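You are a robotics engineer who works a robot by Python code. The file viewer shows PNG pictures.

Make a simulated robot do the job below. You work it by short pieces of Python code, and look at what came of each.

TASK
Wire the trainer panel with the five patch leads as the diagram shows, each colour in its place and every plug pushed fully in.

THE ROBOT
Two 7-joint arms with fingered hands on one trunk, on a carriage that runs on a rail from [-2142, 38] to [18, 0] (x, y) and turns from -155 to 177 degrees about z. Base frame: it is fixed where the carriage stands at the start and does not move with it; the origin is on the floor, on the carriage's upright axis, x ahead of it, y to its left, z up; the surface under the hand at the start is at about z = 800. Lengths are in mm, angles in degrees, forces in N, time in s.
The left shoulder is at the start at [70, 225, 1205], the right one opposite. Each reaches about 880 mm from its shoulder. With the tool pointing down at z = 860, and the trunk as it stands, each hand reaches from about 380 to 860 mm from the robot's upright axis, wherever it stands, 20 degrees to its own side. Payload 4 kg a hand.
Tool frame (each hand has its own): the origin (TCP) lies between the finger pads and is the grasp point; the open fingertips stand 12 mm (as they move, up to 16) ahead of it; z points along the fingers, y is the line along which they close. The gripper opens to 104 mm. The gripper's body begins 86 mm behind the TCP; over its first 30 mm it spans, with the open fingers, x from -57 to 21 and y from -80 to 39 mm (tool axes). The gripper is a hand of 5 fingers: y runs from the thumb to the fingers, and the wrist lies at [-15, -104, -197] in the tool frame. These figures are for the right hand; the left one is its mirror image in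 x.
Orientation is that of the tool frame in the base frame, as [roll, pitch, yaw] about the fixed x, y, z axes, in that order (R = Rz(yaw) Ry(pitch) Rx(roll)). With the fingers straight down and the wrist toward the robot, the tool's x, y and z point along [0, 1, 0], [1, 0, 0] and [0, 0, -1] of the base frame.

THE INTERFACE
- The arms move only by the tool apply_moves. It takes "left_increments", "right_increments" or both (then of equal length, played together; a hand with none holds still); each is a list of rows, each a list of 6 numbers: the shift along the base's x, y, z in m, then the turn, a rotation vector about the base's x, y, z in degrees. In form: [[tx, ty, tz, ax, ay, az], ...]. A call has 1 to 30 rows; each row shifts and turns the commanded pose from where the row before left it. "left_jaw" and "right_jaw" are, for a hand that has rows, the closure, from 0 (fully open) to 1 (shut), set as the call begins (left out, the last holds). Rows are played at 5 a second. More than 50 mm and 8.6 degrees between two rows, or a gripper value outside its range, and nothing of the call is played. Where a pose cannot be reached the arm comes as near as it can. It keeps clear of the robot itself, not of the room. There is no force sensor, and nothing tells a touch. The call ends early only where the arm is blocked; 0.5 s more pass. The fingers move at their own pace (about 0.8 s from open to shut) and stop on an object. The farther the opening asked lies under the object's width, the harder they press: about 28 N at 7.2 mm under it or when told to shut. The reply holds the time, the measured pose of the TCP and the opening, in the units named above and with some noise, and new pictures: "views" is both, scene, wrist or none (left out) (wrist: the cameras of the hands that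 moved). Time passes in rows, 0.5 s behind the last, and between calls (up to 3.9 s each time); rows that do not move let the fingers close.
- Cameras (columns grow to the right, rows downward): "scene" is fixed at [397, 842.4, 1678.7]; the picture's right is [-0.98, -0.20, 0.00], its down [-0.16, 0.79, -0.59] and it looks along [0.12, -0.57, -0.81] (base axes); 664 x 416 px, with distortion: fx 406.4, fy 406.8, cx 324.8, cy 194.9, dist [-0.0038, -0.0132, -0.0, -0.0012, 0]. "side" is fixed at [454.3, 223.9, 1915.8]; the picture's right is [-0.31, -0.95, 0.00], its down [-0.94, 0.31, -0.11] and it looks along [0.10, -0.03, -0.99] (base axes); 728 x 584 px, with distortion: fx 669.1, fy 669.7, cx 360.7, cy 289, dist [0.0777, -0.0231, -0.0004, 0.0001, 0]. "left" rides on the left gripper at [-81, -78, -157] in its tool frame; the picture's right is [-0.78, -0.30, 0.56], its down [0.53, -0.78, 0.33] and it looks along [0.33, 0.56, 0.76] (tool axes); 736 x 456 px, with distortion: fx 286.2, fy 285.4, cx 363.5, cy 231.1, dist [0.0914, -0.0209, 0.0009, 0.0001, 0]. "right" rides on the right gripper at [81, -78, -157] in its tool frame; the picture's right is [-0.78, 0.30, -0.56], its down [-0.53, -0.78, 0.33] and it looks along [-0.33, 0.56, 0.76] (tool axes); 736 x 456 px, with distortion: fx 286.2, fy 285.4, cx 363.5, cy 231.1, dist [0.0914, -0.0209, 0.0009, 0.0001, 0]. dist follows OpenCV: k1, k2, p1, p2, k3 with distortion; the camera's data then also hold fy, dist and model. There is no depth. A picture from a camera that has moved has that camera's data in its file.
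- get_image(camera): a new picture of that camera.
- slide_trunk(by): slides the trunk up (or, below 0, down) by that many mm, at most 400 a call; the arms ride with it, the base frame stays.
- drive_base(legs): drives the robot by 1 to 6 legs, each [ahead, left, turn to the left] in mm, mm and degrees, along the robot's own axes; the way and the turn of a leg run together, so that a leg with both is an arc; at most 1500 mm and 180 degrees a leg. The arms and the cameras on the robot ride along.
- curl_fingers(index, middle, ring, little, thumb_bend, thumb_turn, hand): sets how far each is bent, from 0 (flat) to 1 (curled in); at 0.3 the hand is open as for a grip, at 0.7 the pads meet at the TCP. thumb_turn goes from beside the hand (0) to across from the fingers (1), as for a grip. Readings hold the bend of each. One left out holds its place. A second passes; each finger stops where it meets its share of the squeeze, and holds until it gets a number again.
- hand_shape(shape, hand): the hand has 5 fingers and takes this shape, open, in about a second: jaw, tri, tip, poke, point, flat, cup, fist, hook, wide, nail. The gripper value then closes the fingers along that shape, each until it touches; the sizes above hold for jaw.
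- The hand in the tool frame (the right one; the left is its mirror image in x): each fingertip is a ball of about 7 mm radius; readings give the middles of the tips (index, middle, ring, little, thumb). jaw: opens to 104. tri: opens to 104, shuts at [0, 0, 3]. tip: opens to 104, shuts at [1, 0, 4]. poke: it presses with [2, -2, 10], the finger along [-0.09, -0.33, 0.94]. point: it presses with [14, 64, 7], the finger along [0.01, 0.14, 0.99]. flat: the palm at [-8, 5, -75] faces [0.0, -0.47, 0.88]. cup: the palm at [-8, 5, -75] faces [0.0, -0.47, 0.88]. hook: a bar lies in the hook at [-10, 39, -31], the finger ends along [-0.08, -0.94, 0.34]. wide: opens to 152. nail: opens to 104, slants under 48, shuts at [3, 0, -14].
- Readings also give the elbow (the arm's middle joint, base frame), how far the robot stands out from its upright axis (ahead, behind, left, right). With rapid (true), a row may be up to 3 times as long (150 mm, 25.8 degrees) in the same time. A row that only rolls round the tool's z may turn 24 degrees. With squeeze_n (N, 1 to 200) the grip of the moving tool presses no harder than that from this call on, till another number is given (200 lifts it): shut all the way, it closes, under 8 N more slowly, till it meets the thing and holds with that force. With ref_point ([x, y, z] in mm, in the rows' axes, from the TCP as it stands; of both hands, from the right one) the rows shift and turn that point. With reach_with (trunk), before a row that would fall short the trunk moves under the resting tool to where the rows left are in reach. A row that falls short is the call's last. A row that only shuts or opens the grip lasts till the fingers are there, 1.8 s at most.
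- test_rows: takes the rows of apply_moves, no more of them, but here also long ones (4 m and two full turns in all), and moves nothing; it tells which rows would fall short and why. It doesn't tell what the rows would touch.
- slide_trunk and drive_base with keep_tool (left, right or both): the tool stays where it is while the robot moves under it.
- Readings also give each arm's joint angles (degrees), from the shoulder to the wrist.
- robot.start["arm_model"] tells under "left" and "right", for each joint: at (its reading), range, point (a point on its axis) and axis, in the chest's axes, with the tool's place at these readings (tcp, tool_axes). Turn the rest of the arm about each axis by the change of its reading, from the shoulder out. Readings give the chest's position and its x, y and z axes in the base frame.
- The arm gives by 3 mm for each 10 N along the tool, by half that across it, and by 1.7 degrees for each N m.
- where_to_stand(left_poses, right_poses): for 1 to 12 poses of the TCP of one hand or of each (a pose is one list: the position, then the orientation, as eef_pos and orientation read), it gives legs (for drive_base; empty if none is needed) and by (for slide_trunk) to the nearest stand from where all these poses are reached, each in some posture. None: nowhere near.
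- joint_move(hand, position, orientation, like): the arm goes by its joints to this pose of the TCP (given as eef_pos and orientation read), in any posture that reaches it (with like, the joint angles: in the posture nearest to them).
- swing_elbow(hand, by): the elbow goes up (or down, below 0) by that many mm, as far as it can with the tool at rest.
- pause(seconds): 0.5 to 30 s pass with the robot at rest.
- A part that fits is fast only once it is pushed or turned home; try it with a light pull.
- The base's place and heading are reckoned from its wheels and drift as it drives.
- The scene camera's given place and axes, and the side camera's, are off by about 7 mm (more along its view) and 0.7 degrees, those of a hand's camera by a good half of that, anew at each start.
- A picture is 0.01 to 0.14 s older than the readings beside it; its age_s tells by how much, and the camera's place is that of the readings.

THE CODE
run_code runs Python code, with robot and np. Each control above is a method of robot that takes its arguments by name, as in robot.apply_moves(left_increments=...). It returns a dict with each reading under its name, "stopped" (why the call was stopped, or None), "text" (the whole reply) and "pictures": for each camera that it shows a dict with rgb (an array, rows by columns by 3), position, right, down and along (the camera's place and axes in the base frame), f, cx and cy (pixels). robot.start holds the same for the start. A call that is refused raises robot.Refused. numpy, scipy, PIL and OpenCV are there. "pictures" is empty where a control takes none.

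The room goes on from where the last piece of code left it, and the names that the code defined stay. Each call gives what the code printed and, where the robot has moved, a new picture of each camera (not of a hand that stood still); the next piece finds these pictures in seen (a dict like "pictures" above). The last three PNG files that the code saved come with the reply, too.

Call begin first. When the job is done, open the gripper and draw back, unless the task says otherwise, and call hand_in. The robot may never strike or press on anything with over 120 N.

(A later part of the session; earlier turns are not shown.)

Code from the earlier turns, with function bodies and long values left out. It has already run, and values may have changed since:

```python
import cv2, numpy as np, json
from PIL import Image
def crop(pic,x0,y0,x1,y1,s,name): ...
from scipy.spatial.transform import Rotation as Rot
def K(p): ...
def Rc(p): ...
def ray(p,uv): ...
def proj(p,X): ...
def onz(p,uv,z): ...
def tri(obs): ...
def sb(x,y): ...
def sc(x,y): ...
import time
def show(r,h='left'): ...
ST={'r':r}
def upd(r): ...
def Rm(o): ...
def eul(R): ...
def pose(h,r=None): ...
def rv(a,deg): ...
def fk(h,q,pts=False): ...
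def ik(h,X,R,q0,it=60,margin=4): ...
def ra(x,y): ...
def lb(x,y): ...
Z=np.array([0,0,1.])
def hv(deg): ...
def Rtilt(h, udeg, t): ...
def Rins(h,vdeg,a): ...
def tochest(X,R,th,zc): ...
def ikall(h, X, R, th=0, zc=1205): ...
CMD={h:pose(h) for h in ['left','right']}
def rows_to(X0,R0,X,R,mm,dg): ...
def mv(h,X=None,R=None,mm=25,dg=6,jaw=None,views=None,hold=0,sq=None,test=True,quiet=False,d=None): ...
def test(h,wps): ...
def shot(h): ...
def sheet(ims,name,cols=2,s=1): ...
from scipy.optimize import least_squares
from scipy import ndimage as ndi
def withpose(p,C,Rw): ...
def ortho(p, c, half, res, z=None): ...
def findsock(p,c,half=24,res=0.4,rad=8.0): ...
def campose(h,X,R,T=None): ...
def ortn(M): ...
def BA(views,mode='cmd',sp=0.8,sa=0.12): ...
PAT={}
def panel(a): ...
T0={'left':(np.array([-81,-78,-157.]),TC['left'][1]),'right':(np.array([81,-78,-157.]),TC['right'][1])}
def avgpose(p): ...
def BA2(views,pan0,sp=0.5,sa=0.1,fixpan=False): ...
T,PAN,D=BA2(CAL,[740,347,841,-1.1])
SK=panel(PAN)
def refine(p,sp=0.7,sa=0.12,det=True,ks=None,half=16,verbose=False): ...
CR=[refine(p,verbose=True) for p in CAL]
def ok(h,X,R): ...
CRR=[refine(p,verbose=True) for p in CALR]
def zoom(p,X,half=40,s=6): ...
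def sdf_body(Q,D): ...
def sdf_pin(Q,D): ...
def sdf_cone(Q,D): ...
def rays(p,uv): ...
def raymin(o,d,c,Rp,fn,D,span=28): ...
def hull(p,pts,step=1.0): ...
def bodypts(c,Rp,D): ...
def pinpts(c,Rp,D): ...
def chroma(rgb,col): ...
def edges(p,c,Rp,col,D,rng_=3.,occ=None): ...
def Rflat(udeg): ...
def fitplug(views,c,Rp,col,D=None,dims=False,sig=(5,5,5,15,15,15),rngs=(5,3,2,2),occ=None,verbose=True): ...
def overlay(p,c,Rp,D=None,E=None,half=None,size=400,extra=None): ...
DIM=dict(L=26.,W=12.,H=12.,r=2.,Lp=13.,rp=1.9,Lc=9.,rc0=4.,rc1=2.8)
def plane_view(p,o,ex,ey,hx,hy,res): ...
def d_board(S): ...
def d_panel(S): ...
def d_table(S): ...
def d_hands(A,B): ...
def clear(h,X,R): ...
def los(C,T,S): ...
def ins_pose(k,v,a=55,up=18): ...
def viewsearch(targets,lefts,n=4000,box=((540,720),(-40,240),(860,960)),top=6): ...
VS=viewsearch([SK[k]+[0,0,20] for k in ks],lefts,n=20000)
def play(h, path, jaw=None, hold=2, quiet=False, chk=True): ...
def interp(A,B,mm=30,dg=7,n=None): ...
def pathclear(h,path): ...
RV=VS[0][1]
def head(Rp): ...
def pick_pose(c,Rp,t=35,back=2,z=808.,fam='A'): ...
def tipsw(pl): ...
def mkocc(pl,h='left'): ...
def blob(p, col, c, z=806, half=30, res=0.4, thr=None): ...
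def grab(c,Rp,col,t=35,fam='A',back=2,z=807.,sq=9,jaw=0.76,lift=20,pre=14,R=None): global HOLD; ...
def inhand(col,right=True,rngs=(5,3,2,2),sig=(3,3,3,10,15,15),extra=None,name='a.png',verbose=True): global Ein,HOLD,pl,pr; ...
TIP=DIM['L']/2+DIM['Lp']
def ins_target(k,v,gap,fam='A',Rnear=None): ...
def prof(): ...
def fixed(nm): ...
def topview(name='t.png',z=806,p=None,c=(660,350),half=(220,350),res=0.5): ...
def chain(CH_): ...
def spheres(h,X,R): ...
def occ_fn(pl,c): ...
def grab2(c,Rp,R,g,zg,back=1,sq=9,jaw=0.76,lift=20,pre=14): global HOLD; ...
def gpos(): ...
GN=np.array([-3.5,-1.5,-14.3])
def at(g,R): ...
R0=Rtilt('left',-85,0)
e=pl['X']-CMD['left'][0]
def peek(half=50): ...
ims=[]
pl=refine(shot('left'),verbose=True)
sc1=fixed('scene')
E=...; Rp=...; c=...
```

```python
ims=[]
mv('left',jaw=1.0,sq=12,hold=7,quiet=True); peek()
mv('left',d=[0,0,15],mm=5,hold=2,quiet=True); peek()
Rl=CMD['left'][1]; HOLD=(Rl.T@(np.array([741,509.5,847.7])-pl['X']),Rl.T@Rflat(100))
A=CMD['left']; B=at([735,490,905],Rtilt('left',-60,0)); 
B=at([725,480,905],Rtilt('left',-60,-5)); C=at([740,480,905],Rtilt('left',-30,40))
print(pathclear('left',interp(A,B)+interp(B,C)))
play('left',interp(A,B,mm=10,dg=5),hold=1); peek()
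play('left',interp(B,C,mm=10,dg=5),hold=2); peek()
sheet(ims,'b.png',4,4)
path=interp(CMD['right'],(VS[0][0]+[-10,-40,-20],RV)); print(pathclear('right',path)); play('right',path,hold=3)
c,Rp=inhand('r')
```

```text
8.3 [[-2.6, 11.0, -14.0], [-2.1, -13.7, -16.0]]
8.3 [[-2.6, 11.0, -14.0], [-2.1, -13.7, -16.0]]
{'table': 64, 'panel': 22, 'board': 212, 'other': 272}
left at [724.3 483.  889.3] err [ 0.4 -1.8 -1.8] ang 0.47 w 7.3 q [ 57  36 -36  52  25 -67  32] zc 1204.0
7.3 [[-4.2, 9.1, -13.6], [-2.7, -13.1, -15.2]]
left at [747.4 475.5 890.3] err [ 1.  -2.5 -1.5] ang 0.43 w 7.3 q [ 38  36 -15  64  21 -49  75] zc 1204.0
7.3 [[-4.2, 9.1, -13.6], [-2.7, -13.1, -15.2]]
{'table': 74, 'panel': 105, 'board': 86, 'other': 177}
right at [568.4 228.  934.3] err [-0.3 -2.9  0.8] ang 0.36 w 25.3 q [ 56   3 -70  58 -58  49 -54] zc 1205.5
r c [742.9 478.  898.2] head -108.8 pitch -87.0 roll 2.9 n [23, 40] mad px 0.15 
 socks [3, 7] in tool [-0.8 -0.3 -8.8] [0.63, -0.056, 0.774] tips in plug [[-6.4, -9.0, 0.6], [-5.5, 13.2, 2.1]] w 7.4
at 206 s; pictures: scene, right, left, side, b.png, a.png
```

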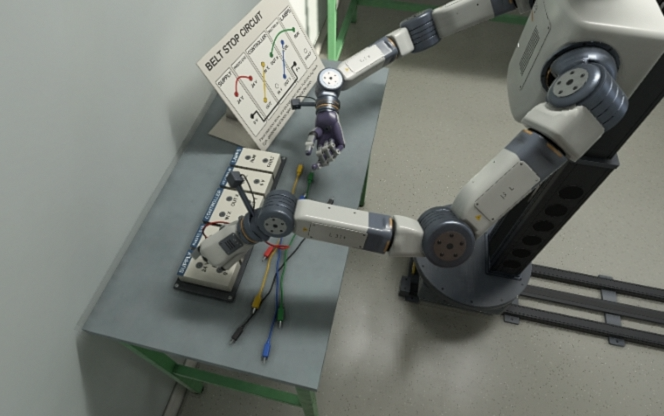

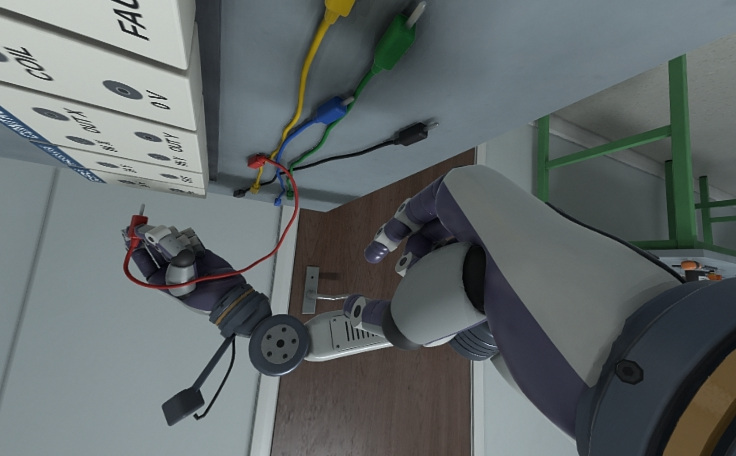

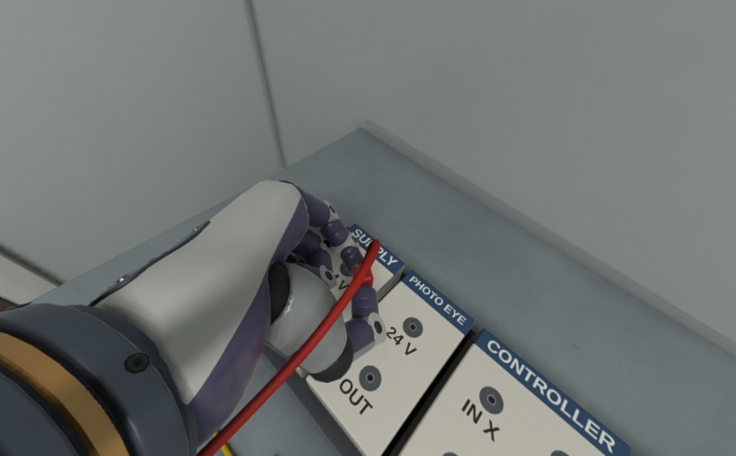

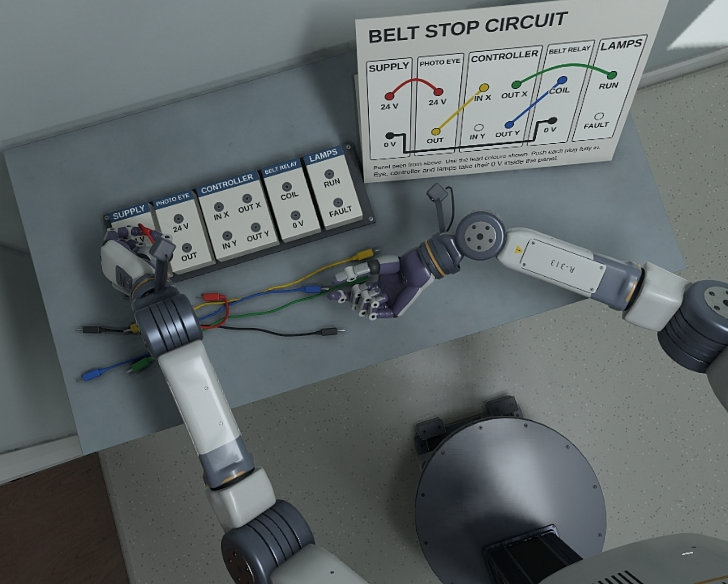

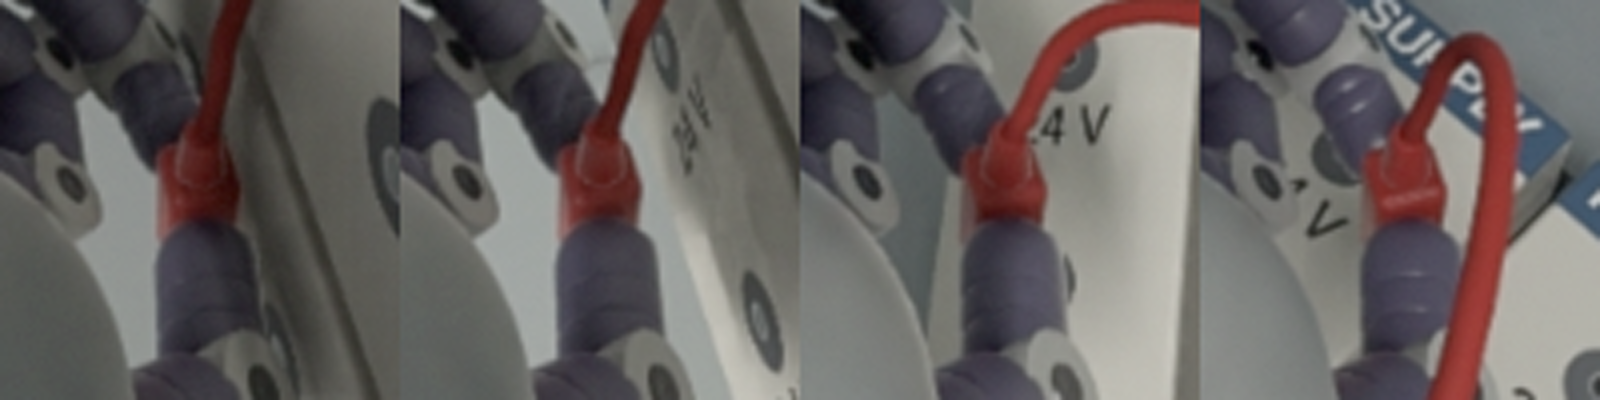

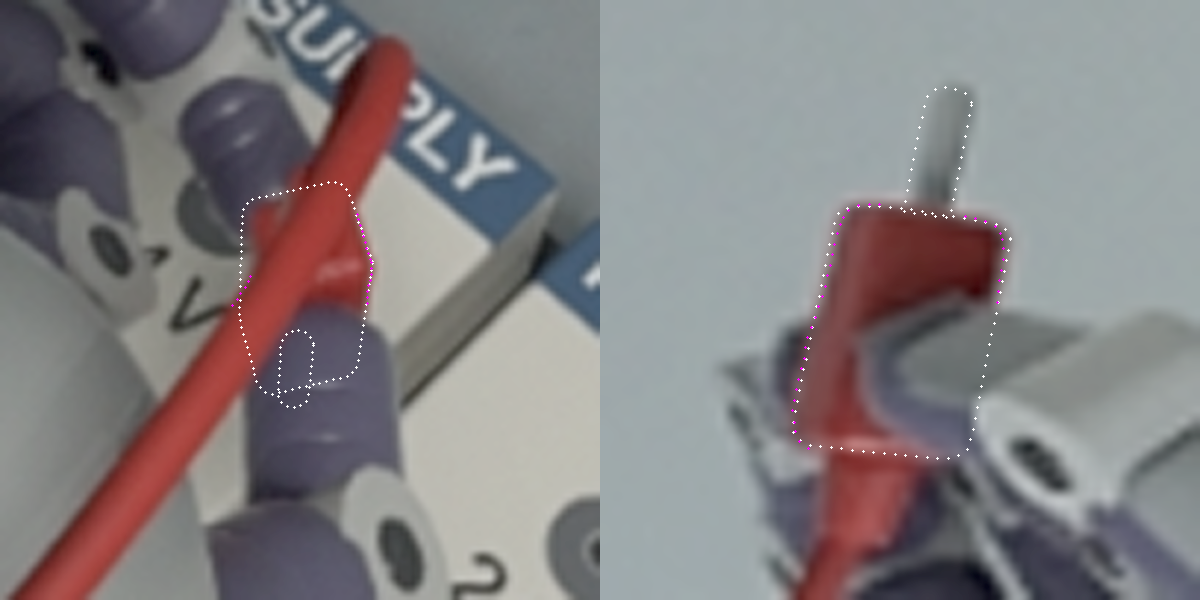

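```python
def totool(p,pl):
    q=withpose(p,pl['R'].T@(p['position']-pl['X']),pl['R'].T@Rc(p).T); return q
def collect():
    pl=refine(shot('left')); pr=refine(shot('right'))
    return dict(pl=pl,pr=pr,l=totool(pl,pl),r=totool(pr,pl),n=(len(pl['obs']),len(pr['obs'])))
def pinobs(p,c,Rp,rng_=2.5):
    # lateral place of the pin's middle, from its two edges
    u=Rp[:,0]; d=c+u*20-p['position']; d/=np.linalg.norm(d); n=np.cross(u,d); sn=np.linalg.norm(n)
    if sn<0.6: return None
    n/=sn; s=np.arange(-7,7.01,0.1); t=np.arange(13+3+6*np.sqrt(1-sn*sn)/sn,24.5,0.5)
    if len(t)<4: return None
    X=c+t[:,None,None]*u+s[None,:,None]*n; uv=proj(p,X.reshape(-1,3)); g=p['rgb'].astype(float).mean(2)
    v=ndi.map_coordinates(g,[uv[:,1],uv[:,0]],order=3,mode='nearest').reshape(len(t),-1).mean(0)
    bg=np.interp(s,[-5.5,5.5],[v[5:25].mean(),v[-25:-5].mean()]); a=np.abs(v-bg); noise=max(v[5:25].std(),v[-25:-5].std(),abs(v[5:25].mean()-v[-25:-5].mean())/4,0.7)
    if a[30:-30].max()<6*noise: return None
    a=np.minimum(a,0.5*a[30:-30].max()); a[a<0.3*a.max()]=0; a[:28]=0; a[-28:]=0
    idx=np.nonzero(a)[0]; m=(s[idx[0]]+s[idx[-1]])/2; w=s[idx[-1]]-s[idx[0]]
    if w<2.8 or w>7.5: return None
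    return dict(t=t.mean(),n=n,X=c+u*t.mean()+n*m,m=m,w=w)
def fithold(S,col,own=True,sig=(2,2,2,10,10,10),rngs=(4,2.5,2,2),name='a.png',start=None,usepin=True,quiet=False):
    global HOLD
    c0,R0=start or HOLD; views=[s['r'] for s in S]+([S[-1]['l']] if own else []); D=DIM
    occ=occ_fn({'X':np.zeros(3),'R':np.eye(3),'tips':np.mean([s['pl']['tips'] for s in S],0)},c0); a=np.zeros(6)
    un=lambda a:(c0+a[:3],R0@Rot.from_rotvec(a[3:],degrees=True).as_matrix())
    for it,rg in enumerate(rngs):
        c,Rp=un(a); E=[edges(p,c,Rp,col,D,rg,occ) for p in views]
        RS=[(p['position'],rays(p,e),np.linalg.norm(p['position']-c)/p['f']) for p,e in zip(views,E) if len(e)]
        PO=[pinobs(p,c,Rp) if (it>=1 and usepin) else None for p in views]
        def res(a):
            c,Rp=un(a); return np.concatenate([raymin(o,d,c,Rp,sdf_body,D)/(0.3*m) for o,d,m in RS]+[np.repeat((c+Rp[:,0]*o['t']-o['X'])@o['n']/0.3,8) for o in PO if o]+[a/np.array(sig)])
        f=least_squares(res,a,loss='cauchy',f_scale=1.5,jac=lambda a:np.array([(res(a+e*.02)-res(a-e*.02))/.04 for e in np.eye(6)]).T,max_nfev=15); a=f.x
    c,Rp=un(a); HOLD=(c,Rp); tp=np.mean([s['pl']['tips'] for s in S],0)[[0,4]]
    cov=np.linalg.inv(f.jac.T@f.jac)*4; Jt=np.array([((un(a+e*.01)[0]+un(a+e*.01)[1][:,0]*TIP)-(c+Rp[:,0]*TIP))/.01 for e in np.eye(6)]).T
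    if not quiet: print('hold',c,Rp[:,0].round(3).tolist(),'tip',c+Rp[:,0]*TIP,'sd',np.sqrt(np.diag(Rp.T@Jt@cov@Jt.T@Rp)).round(2).tolist(),'n',[len(e) for e in E],'socks',[s['n'] for s in S],'pin',[None if not o else (round(o['m'],2),round(o['w'],1)) for o in PO],'tips in plug',((tp-c)@Rp).round(1).tolist())
    if name: sheet([overlay(p,c,Rp,E=e,size=450) for p,e in zip(views,E)],name,min(4,len(views)))
    return c,Rp
def hover(pos,v,fam='B'):
    R=Rins('left',v,65) if fam=='A' else Rtilt('left',v,40)
    u=HOLD[1][:,0]; R=Rot.align_vectors([-Z],[R@u])[0].as_matrix()@R
    return np.array(pos,float)-R@(HOLD[0]+u*TIP),R
S=[]
for v in [-55,15,-20]:
    T_=hover([735,455,868],v); play('left',interp(CMD['left'],T_,mm=10,dg=6),hold=4); S.append(collect())
fithold(S,'r',own=False)
```

```text
left at [739.9 450.1 886.5] err [ 1.5 -1.2 -1.2] ang 0.43 w 7.4 q [ 40  41 -20  58  57 -40  34] zc 1205.0
left at [740.7 455.4 886.5] err [ 1.1 -1.6 -1.2] ang 0.21 w 6.5 q [ 46  17 -16  56 -28 -79 121] zc 1204.9
left at [741.2 452.6 887.9] err [ 1.3 -1.4  0.2] ang 0.31 w 6.5 q [ 36  30 -14  71   1 -57  91] zc 1206.1
hold [-1.3 -2.2 -8.3] [0.661, -0.044, 0.749] tip [16.6 -3.4 11.9] sd [0.31, 0.42, 0.3] n [47, 27, 38] socks [(6, 7), (0, 7), (2, 7)] pin [(np.float64(0.15), np.float64(3.9)), (np.float64(0.2), np.float64(4.0)), (np.float64(-0.4), np.float64(3.8))] tips in plug [[-6.3, -11.4, 1.4], [-4.9, 11.0, 3.9]]
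at 214 s; pictures: scene, left, side, a.png
```

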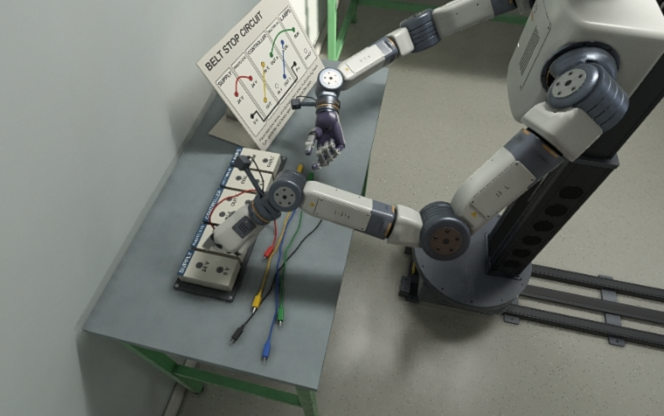

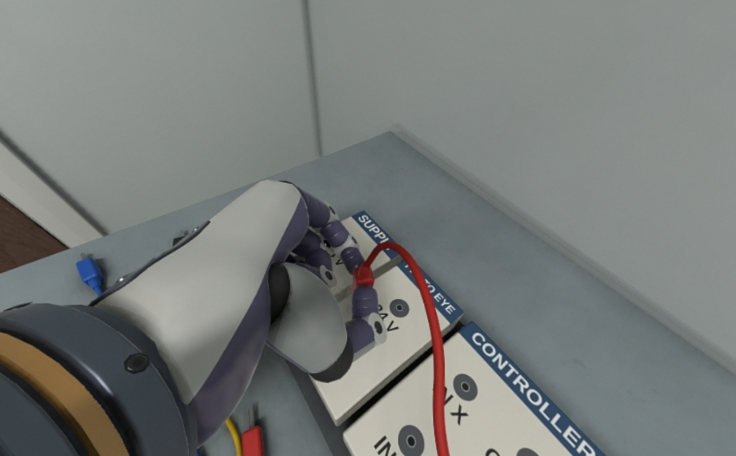

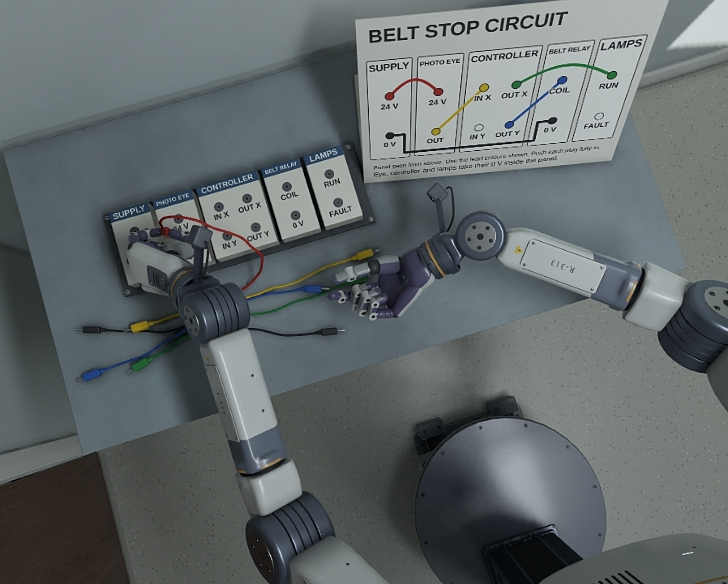

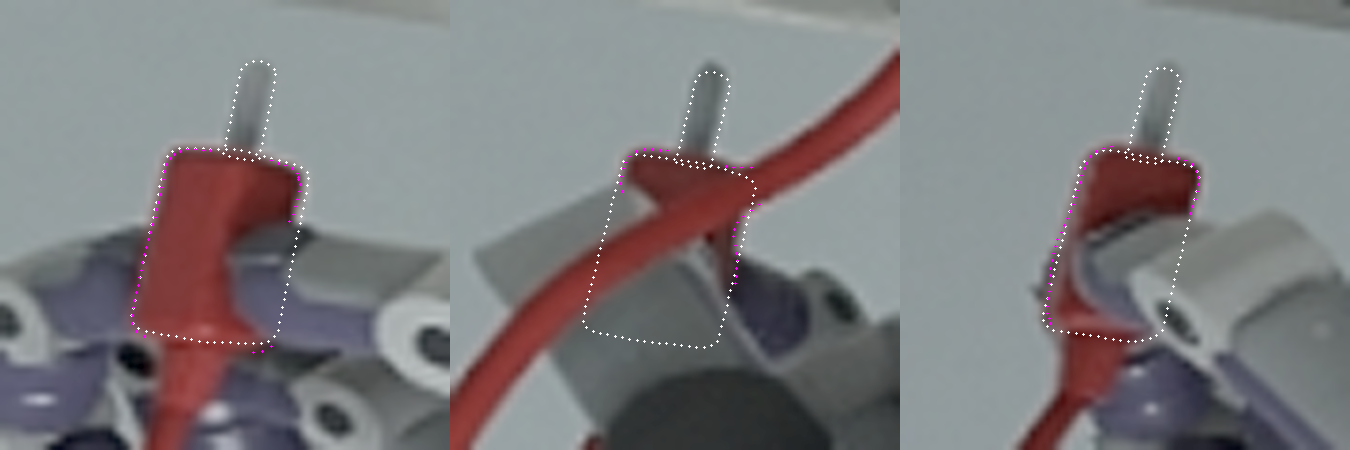

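```python
MC=np.array([742.,347.,PAN[2]]); MH=(70,204); MR=0.25
def handmask(p):
    # pixels covered by the camera's own hand (any opening)
    M=np.zeros(p['rgb'].shape[:2],np.uint8)
    poly=np.array([(0,295),(90,290),(205,210),(262,172),(300,175),(350,215),(385,262),(400,300),(400,345),(345,390),(270,385),(215,456),(0,456)]) if p['h']=='left' else np.array([(736,270),(690,272),(545,190),(480,158),(440,160),(390,205),(355,250),(335,300),(345,335),(400,358),(490,335),(570,456),(736,456)])
    cv2.fillPoly(M,[poly.astype(np.int32)],255); return M
num=0;den=0
for p in CR+CRR:
    im,Xg=ortho(p,MC,MH,MR); m=np.repeat(handmask(p)[...,None],3,2); m[:4]=255;m[-4:]=255;m[:,:4]=255;m[:,-4:]=255
    mk_,_=ortho(p|{'rgb':m},MC,MH,MR); good=(mk_[...,0]<10)
    v=Xg-p['position']; d=np.linalg.norm(v,axis=-1); za=v@Rc(p)[2]; w=(np.abs(v[...,2])/d/np.maximum(za,1))
    g=im.astype(float).mean(2); bgl=ndi.maximum_filter(ndi.gaussian_filter(g*good,4),81); bgl=ndi.gaussian_filter(bgl,20)
    W=(w*300)**6*ndi.gaussian_filter(ndi.binary_erosion(good,iterations=16).astype(float),5)*good
    num=num+W*g/np.maximum(bgl,20); den=den+W
MOS=(num/np.maximum(den,1e-9)).astype(np.float32); XM=Xg
LM={}
def pan2w(x,y): return PAN[:3]+rv(Z,PAN[3])@[x,y,0]
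for k in PAT:
    offs={'FAULT':[-11,0,11],'OUTX':[-10,0,10],'OUTY':[-10,0,10]}.get(k,[-5,5])
    for j,o in enumerate(offs): LM[f'{k}t{j}']=pan2w(PAT[k][0]-16,PAT[k][1]+o)
for j,y in enumerate([182,165,148,109,92,75,40,20,0,-20,-40,-75,-92,-109,-152,-165,-178]): LM[f'h{j}']=pan2w(56,y)
vis=cv2.cvtColor(np.clip(MOS*220,0,255).astype(np.uint8),cv2.COLOR_GRAY2RGB)
def mij(X): return (MC[0]+MH[0]-X[0])/MR,(MC[1]+MH[1]-X[1])/MR
for k,X in LM.items():
    i,j=mij(X); i,j=int(round(i)),int(round(j)); LM[k]=XM[i,j].copy(); cv2.rectangle(vis,(j-32,i-26),(j+32,i+26),(255,0,0),1)
Image.fromarray(vis).save('a.png')
def findlm(p,X,srch=3.5):
    v=X-p['position']; d=np.linalg.norm(v); za=v@Rc(p)[2]; el=abs(v[2])/d
    if za<30 or el<0.2: return None
    uv=proj(p,X)[0]
    if not(8<uv[0]<p['rgb'].shape[1]-8 and 8<uv[1]<p['rgb'].shape[0]-8): return None
    px=za/p['f']
    if px/el>2.6: return None
    im,_=ortho(p,X,(6.5+srch,8+srch),MR); g=im.astype(np.float32).mean(2)
    if ((im[...,1]<30)&(im[...,0]>200)).any(): return None
    i,j=[int(round(t)) for t in mij(X)]; big=MOS[max(i-50,0):i+51,j-56:j+57]; oi=i-max(i-50,0)
    a=v[:2]/np.linalg.norm(v[:2]); s1=max(0.55*px/el-0.3,0.1)/MR; s2=max(0.55*px-0.3,0.1)/MR
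    yy,xx=np.mgrid[-12:13,-12:13]; kk=np.exp(-.5*(((yy*a[0]+xx*a[1])/s1)**2+((yy*a[1]-xx*a[0])/s2)**2)); big=cv2.filter2D(big,-1,(kk/kk.sum()).astype(np.float32))
    T=big[oi-26:oi+27,24:89]; s=cv2.matchTemplate(g,T,cv2.TM_CCOEFF_NORMED); a_,b_=np.unravel_index(s.argmax(),s.shape)
    if s.max()<0.9 or a_ in(0,s.shape[0]-1) or b_ in(0,s.shape[1]-1): return None
    Hs=np.array([[s[a_+1,b_]-2*s[a_,b_]+s[a_-1,b_],(s[a_+1,b_+1]+s[a_-1,b_-1]-s[a_+1,b_-1]-s[a_-1,b_+1])/4],[0,s[a_,b_+1]-2*s[a_,b_]+s[a_,b_-1]]]);Hs[1,0]=Hs[0,1]
    if np.linalg.det(Hs)<=0: return None
    dd=-np.linalg.solve(Hs,[(s[a_+1,b_]-s[a_-1,b_])/2,(s[a_,b_+1]-s[a_,b_-1])/2])
    return proj(p,X+[srch-(a_+dd[0])*MR,srch-(b_+dd[1])*MR,0])[0]
USED=set()
def refine(p,sp=0.9,sa=0.12,half=15,verbose=False):
    h=p['h']; R=p['Rm']; X=(p['Xm']+p['position']-R@T0[h][0])/2; q=withpose(p,*campose(h,X,R))
    obs={};pts={}
    for k in SK:
        if k in USED: continue
        f=findsock(q,SK[k],half=half)
        if f and abs(f[2]-8)<0.8: obs[k]=f[0];pts[k]=SK[k]
    ns=len(obs)
    for k,Xl in LM.items():
        f=findlm(q,Xl)
        if f is not None: obs[k]=f;pts[k]=Xl
    p['obs']=obs; kk=list(obs); d=np.zeros(6); e=0
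    def mk(d): return X+d[:3],Rot.from_rotvec(d[3:],degrees=True).as_matrix()@R
    if kk:
        w=np.array([0.12 if k in SK else 0.2 for k in kk])[:,None]
        def res(d): return np.r_[((proj(withpose(p,*campose(h,*mk(d))),[pts[k] for k in kk])-np.array([obs[k] for k in kk]))/w).ravel(),d[:3]/sp,d[3:]/sa]
        f=least_squares(res,d,loss='soft_l1',f_scale=1.5); d=f.x; e=np.sqrt(np.mean((f.fun[:-6].reshape(-1,2)*w)**2))
    q=withpose(p,*campose(h,*mk(d))); q['X'],q['R']=mk(d); q['raw']=p
    if verbose: print('refine',h,ns,'socks',len(kk)-ns,'marks; X',q['X'],'X-cmd',q['X']-p['Xc'],'d',d.round(2).tolist(),'rms px %.2f'%e)
    return q
def recollect(s):
    pl=refine(s['pl']['raw'],verbose=True); pr=refine(s['pr']['raw'])
    return dict(pl=pl,pr=pr,l=totool(pl,pl),r=totool(pr,pl),n=(len(pl['obs']),len(pr['obs'])))
t0=time.time(); S=[recollect(s) for s in S]; print(time.time()-t0, [s['pr']['position'] for s in S])
fithold(S,'r',own=False,name='b.png')
```

```text
refine left 6 socks 20 marks; X [740.1 449.5 887.1] X-cmd [ 1.7 -1.9 -0.6] d [-0.4, -0.05, -0.65, 0.04, -0.0, 0.13] rms px 0.03
refine left 0 socks 7 marks; X [741.3 454.2 887. ] X-cmd [ 1.7 -2.8 -0.8] d [-0.02, -0.6, 0.01, -0.0, 0.0, -0.03] rms px 0.04
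refine left 2 socks 7 marks; X [741.1 452.1 887.4] X-cmd [ 1.2 -1.8 -0.3] d [-0.55, 0.2, -1.01, 0.04, -0.01, 0.19] rms px 0.05
2.4159014225006104 [array([656.9,  56. , 931. ]), array([657.1,  55.9, 931.1]), array([656.9,  56.2, 931.3])]
hold [-0.9 -1.6 -8.6] [0.665, -0.04, 0.746] tip [17.  -2.7 11.5] sd [0.27, 0.36, 0.22] n [47, 28, 38] socks [(26, 13), (7, 3), (9, 3)] pin [(np.float64(-0.0), np.float64(4.0)), (np.float64(0.15), np.float64(3.9)), (np.float64(-0.15), np.float64(3.9))] tips in plug [[-6.3, -10.8, 1.1], [-4.9, 11.6, 3.4]]
at 214 s; pictures: a.png, b.png
```

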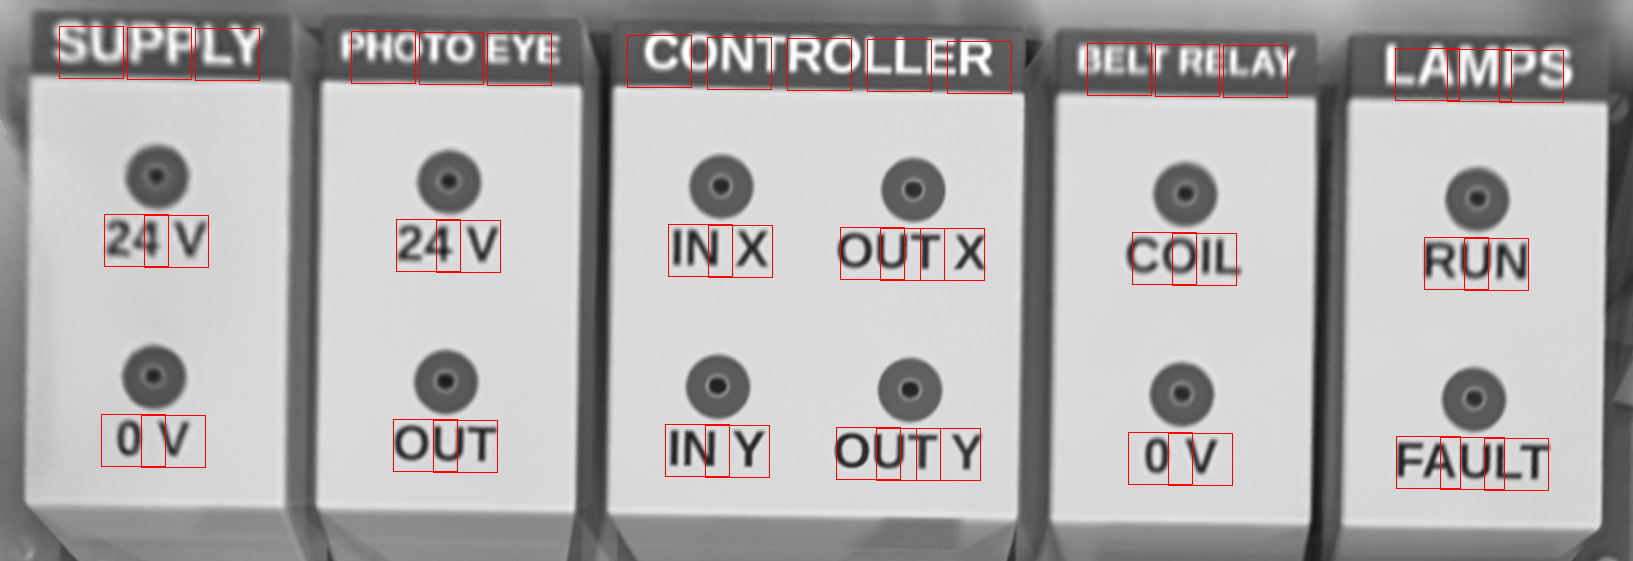

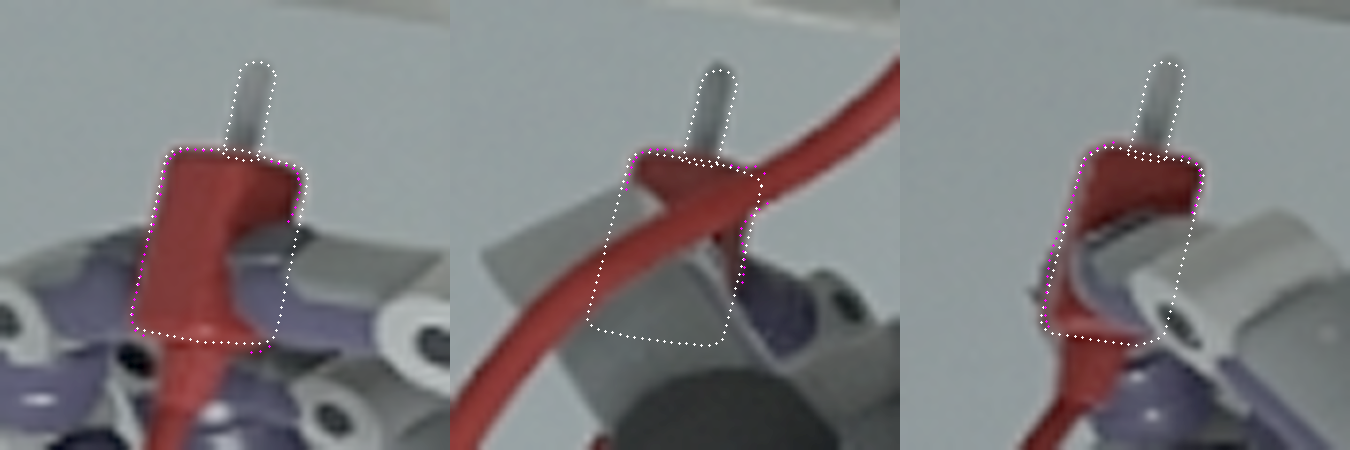

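```python
def plugw(pl): return pl['X']+pl['R']@HOLD[0],pl['R']@HOLD[1]
def servo(k,gap,n=3,tol=0.25,off=(0,0)):
    for i in range(n+1):
        pl=refine(shot('left')); c,Rp=plugw(pl); tip=c+Rp[:,0]*TIP; e=tip-SK[k]-[off[0],off[1],gap]
        print('  tip-socket',(tip-SK[k]).round(2).tolist(),'axis',Rp[:2,0].round(3).tolist(),'marks',len(pl['obs']))
        if (np.abs(e[:2]).max()<tol and abs(e[2])<0.6) or i==n: return pl
        mv('left',d=-e,mm=5,hold=3,quiet=True)
def look(k,name='a.png',ret=False):
    s=collect(); c,Rp=plugw(s['pl']); o=pinobs(s['pr'],c,Rp)
    print('  model tip',(c+Rp[:,0]*TIP-SK[k]).round(2).tolist(),'right pin off',None if not o else (round(o['m'],2),o['n'].round(2).tolist()),'w',s['pl']['w'],s['pl']['tips'][[0,4]].tolist(),s['n'])
    ims=[overlay(s['pl'],c,Rp,size=500,extra=[SK[k]]),overlay(s['pr'],c,Rp,size=500,half=40,extra=[SK[k]])]
    if ret: return s,ims
    sheet(ims,name,2); return s
T_=hover(SK['S24']+[0,0,6],-40); print(clear('left',*T_))
play('left',interp(CMD['left'],(T_[0]+[0,0,12],T_[1]),mm=10,dg=6),hold=1); mv('left',*T_,mm=5,hold=4)
servo('S24',3); s=look('S24')
```

```text
{'table': 66, 'panel': 26, 'board': 358, 'other': 226}
left at [774.3 509.2 877.8] err [ 1.4 -0.8 -1.9] ang 0.3 w 6.4 q [ 48  36 -18  42  46 -35  44] zc 1206.1
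left at [773.5 510.5 867.8] err [0.6 0.5 0.1] ang 0.31 w 5.9 q [ 48  35 -18  40  46 -33  42] el [ 290  414 1031] zc 1206.1
  tip-socket [1.25, -0.99, 5.67] axis [-0.005, 0.002] marks 10
  tip-socket [-0.08, -0.59, 3.39] axis [-0.006, 0.003] marks 12
  tip-socket [-0.29, 0.41, 2.2] axis [-0.006, 0.003] marks 12
  tip-socket [-0.15, 0.18, 3.44] axis [-0.006, 0.003] marks 12
  model tip [-0.15, 0.18, 3.44] right pin off (np.float64(0.7), [0.97, -0.24, -0.01]) w 5.9 [[-3.8, 8.3, -13.1], [-1.8, -13.1, -15.4]] (12, 4)
at 220 s; pictures: scene, left, side, a.png
```

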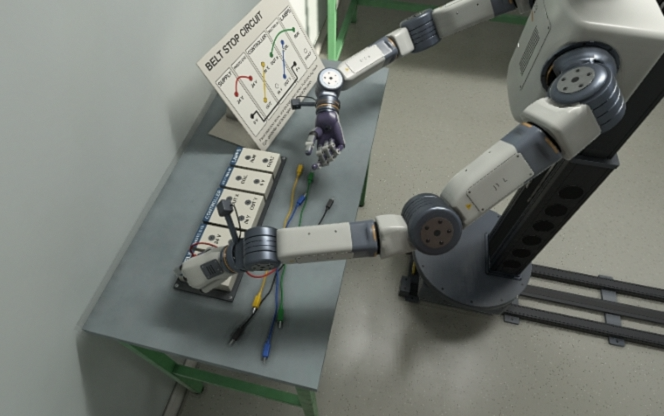

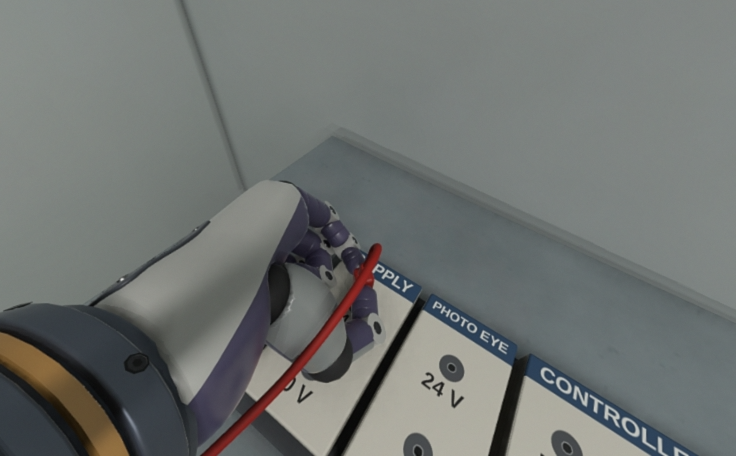

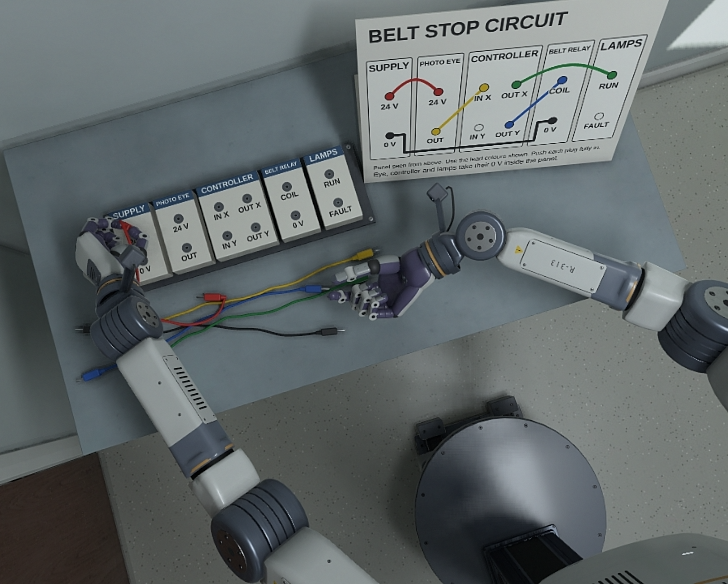

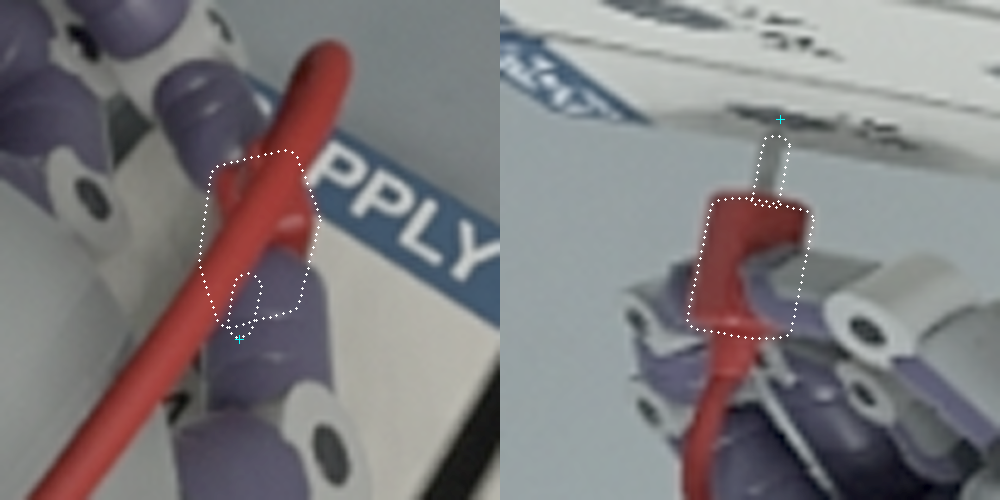

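```python
HOLD=(HOLD[0]+[0,0,1.3],HOLD[1])
servo('S24',2.5,n=2)
IM=[]
for dz in [3,3,3]:
    mv('left',d=[0,0,-dz],mm=1.5,hold=3,quiet=True); s,ims=look('S24',ret=True); IM.append(ims[1])
sheet(IM,'a.png',3)
```

```text
tip-socket [0.54, -0.34, 2.46] axis [-0.006, 0.003] marks 12
  tip-socket [0.5, -0.25, 2.48] axis [-0.006, 0.003] marks 12
  tip-socket [-0.6, 0.51, 2.44] axis [-0.006, 0.003] marks 12
  model tip [-0.48, -0.28, -1.42] right pin off (np.float64(-0.1), [0.97, -0.24, -0.01]) w 5.7 [[-3.8, 8.3, -13.1], [-1.8, -13.1, -15.4]] (11, 3)
  model tip [-0.53, -0.04, -3.26] right pin off (np.float64(-1.15), [0.97, -0.24, -0.01]) w 5.6 [[-2.6, 8.7, -13.0], [-1.8, -13.1, -15.4]] (12, 6)
  model tip [-0.82, 0.21, -4.66] right pin off None w 6.1 [[-3.9, 8.6, -13.6], [-1.8, -13.1, -15.4]] (12, 14)
at 226 s; pictures: scene, left, side, a.png
```

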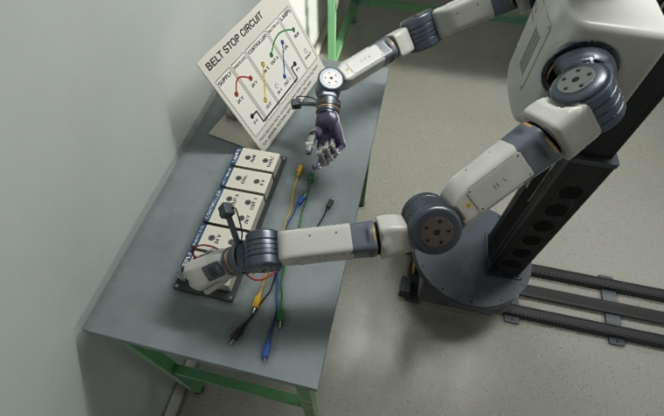

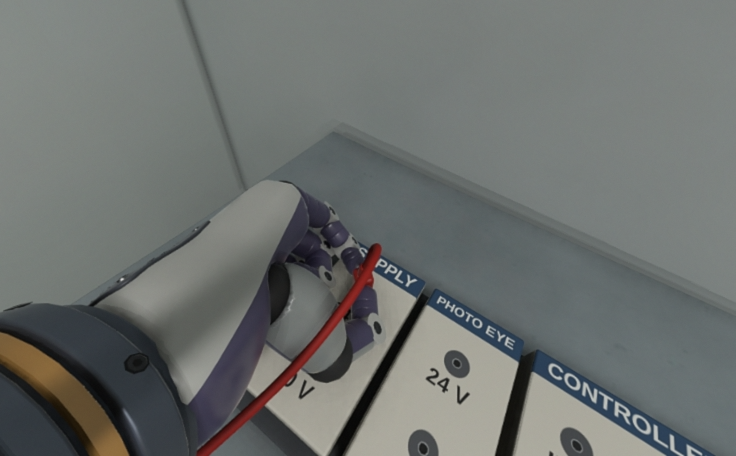

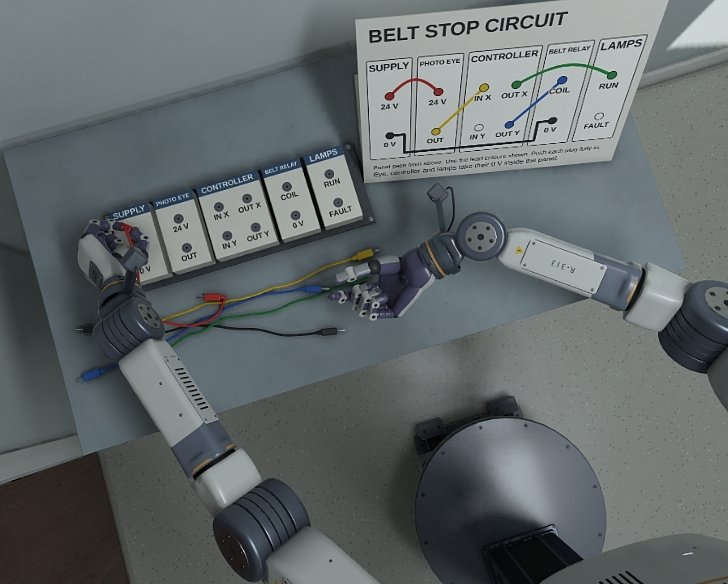

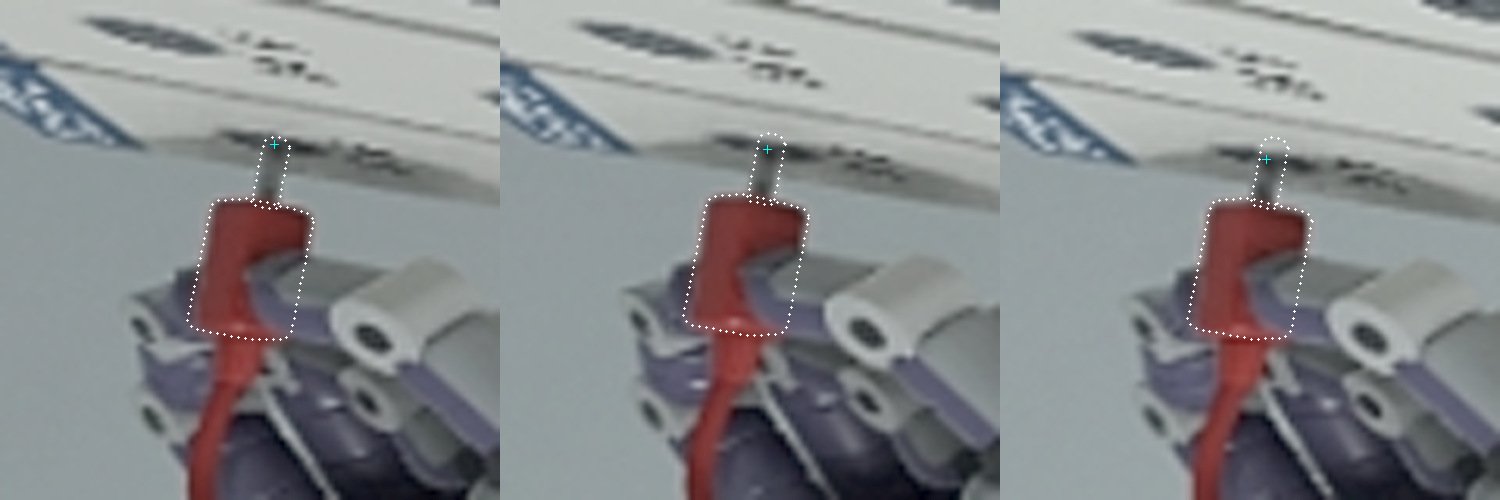

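```python
IM=[]
for dz in [3,3,3]:
    mv('left',d=[0.2,0,-dz],mm=1.5,hold=3,quiet=True); s,ims=look('S24',ret=True); IM.append(ims[1]); print('    X-cmd',s['pl']['X']-CMD['left'][0])
sheet(IM,'a.png',3)
```

```text
model tip [-0.29, -0.06, -7.46] right pin off None w 6.2 [[-3.9, 8.6, -13.6], [-1.8, -13.1, -15.4]] (11, 14)
    X-cmd [ 0.8 -1.4  1.7]
  model tip [-0.6, 0.32, -8.38] right pin off None w 6.6 [[-3.9, 8.6, -13.6], [-1.8, -13.1, -15.4]] (12, 7)
    X-cmd [ 0.2 -1.   3.8]
  model tip [-0.17, 0.26, -10.46] right pin off None w 6.4 [[-3.9, 9.4, -13.8], [-3.1, -13.4, -14.6]] (11, 14)
    X-cmd [ 0.4 -1.1  4.7]
at 230 s; pictures: scene, left, side, a.png
```

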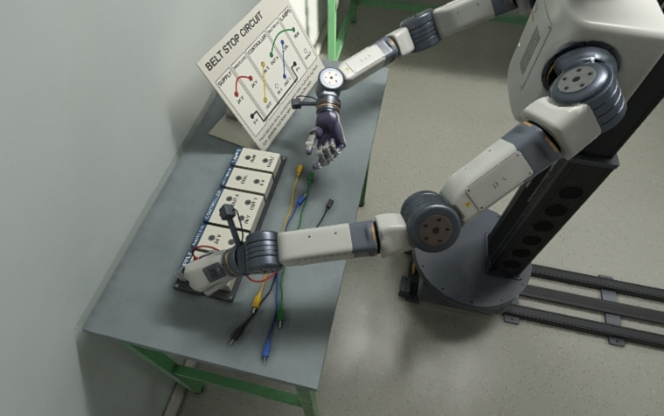

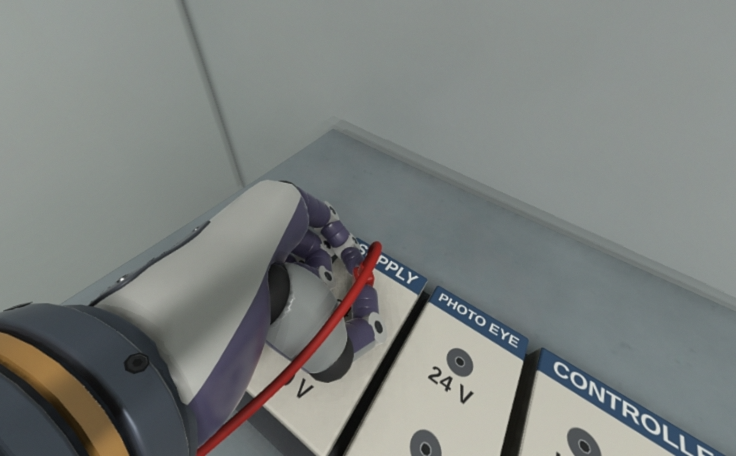

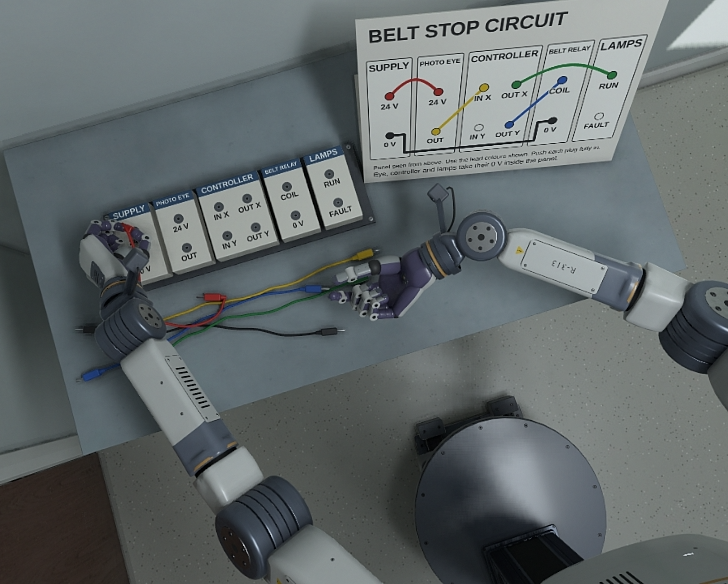

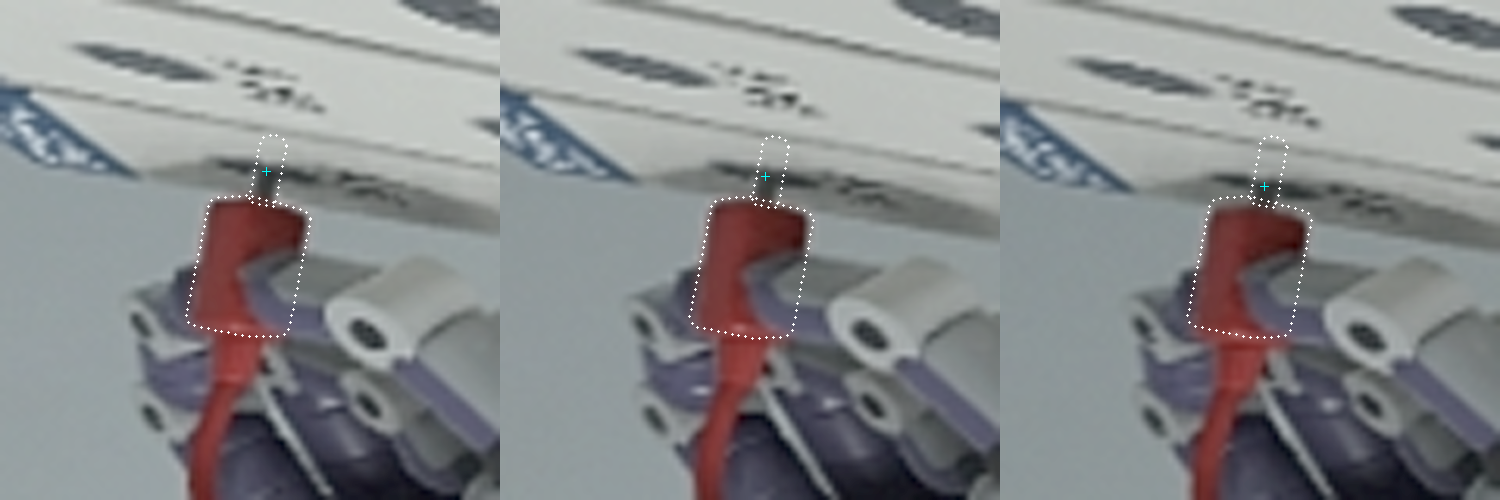

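```python
def gapfit(s,k,col,c=None,Rp=None):
    pr=s['pr']; cm,Rm_=plugw(s['pl']); c=cm if c is None else c; Rp=Rm_ if Rp is None else Rp
    c2,R2,D,E=fitplug([pr],c,Rp,col,rngs=(3,2,2),sig=(1,0.5,4,5,4,4),occ=occ_fn(s['pl'],c),verbose=False)
    foot=c2+R2[:,0]*13-SK[k]
    print('    gap %.1f'%foot[2],'foot xy',foot[:2],'axis',R2[:2,0].round(2).tolist(),'slip',c2-cm,'X-cmd',s['pl']['X']-CMD['left'][0],'n',len(E[0]))
    return foot[2],overlay(pr,c2,R2,size=500,half=30,extra=[SK[k]],E=E[0])
gapfit(s,'S24','r')
mv('left',jaw=1.0,sq=20,hold=3,quiet=True)
IM=[]
for dz in [3,3]:
    mv('left',d=[0.2,0,-dz],mm=1.5,hold=3,quiet=True); s,ims=look('S24',ret=True); g,im=gapfit(s,'S24','r'); IM.append(im)
sheet(IM,'a.png',3)
```

```text
gap 5.8 foot xy [-0.1 -0.1] axis [0.04, -0.02] slip [-0.4  0.   2.3] X-cmd [ 0.4 -1.1  4.7] n 38
  model tip [0.23, -0.05, -11.76] right pin off None w 6.0 [[-5.3, 8.4, -14.3], [-2.5, -13.5, -16.2]] (11, 13)
    gap 5.0 foot xy [ 0.1 -0.3] axis [0.01, -0.01] slip [-0.1  0.   2.7] X-cmd [ 0.6 -1.4  6.4] n 39
  model tip [0.22, 0.1, -15.98] right pin off (np.float64(0.1), [0.97, -0.24, 0.0]) w 6.0 [[-5.3, 8.4, -14.3], [-2.7, -13.3, -15.5]] (10, 14)
    gap 0.9 foot xy [ 0.2 -0.4] axis [0.0, -0.03] slip [-0.   0.   2.8] X-cmd [ 0.4 -1.2  5.2] n 39
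at 233 s; pictures: scene, left, side, a.png
```

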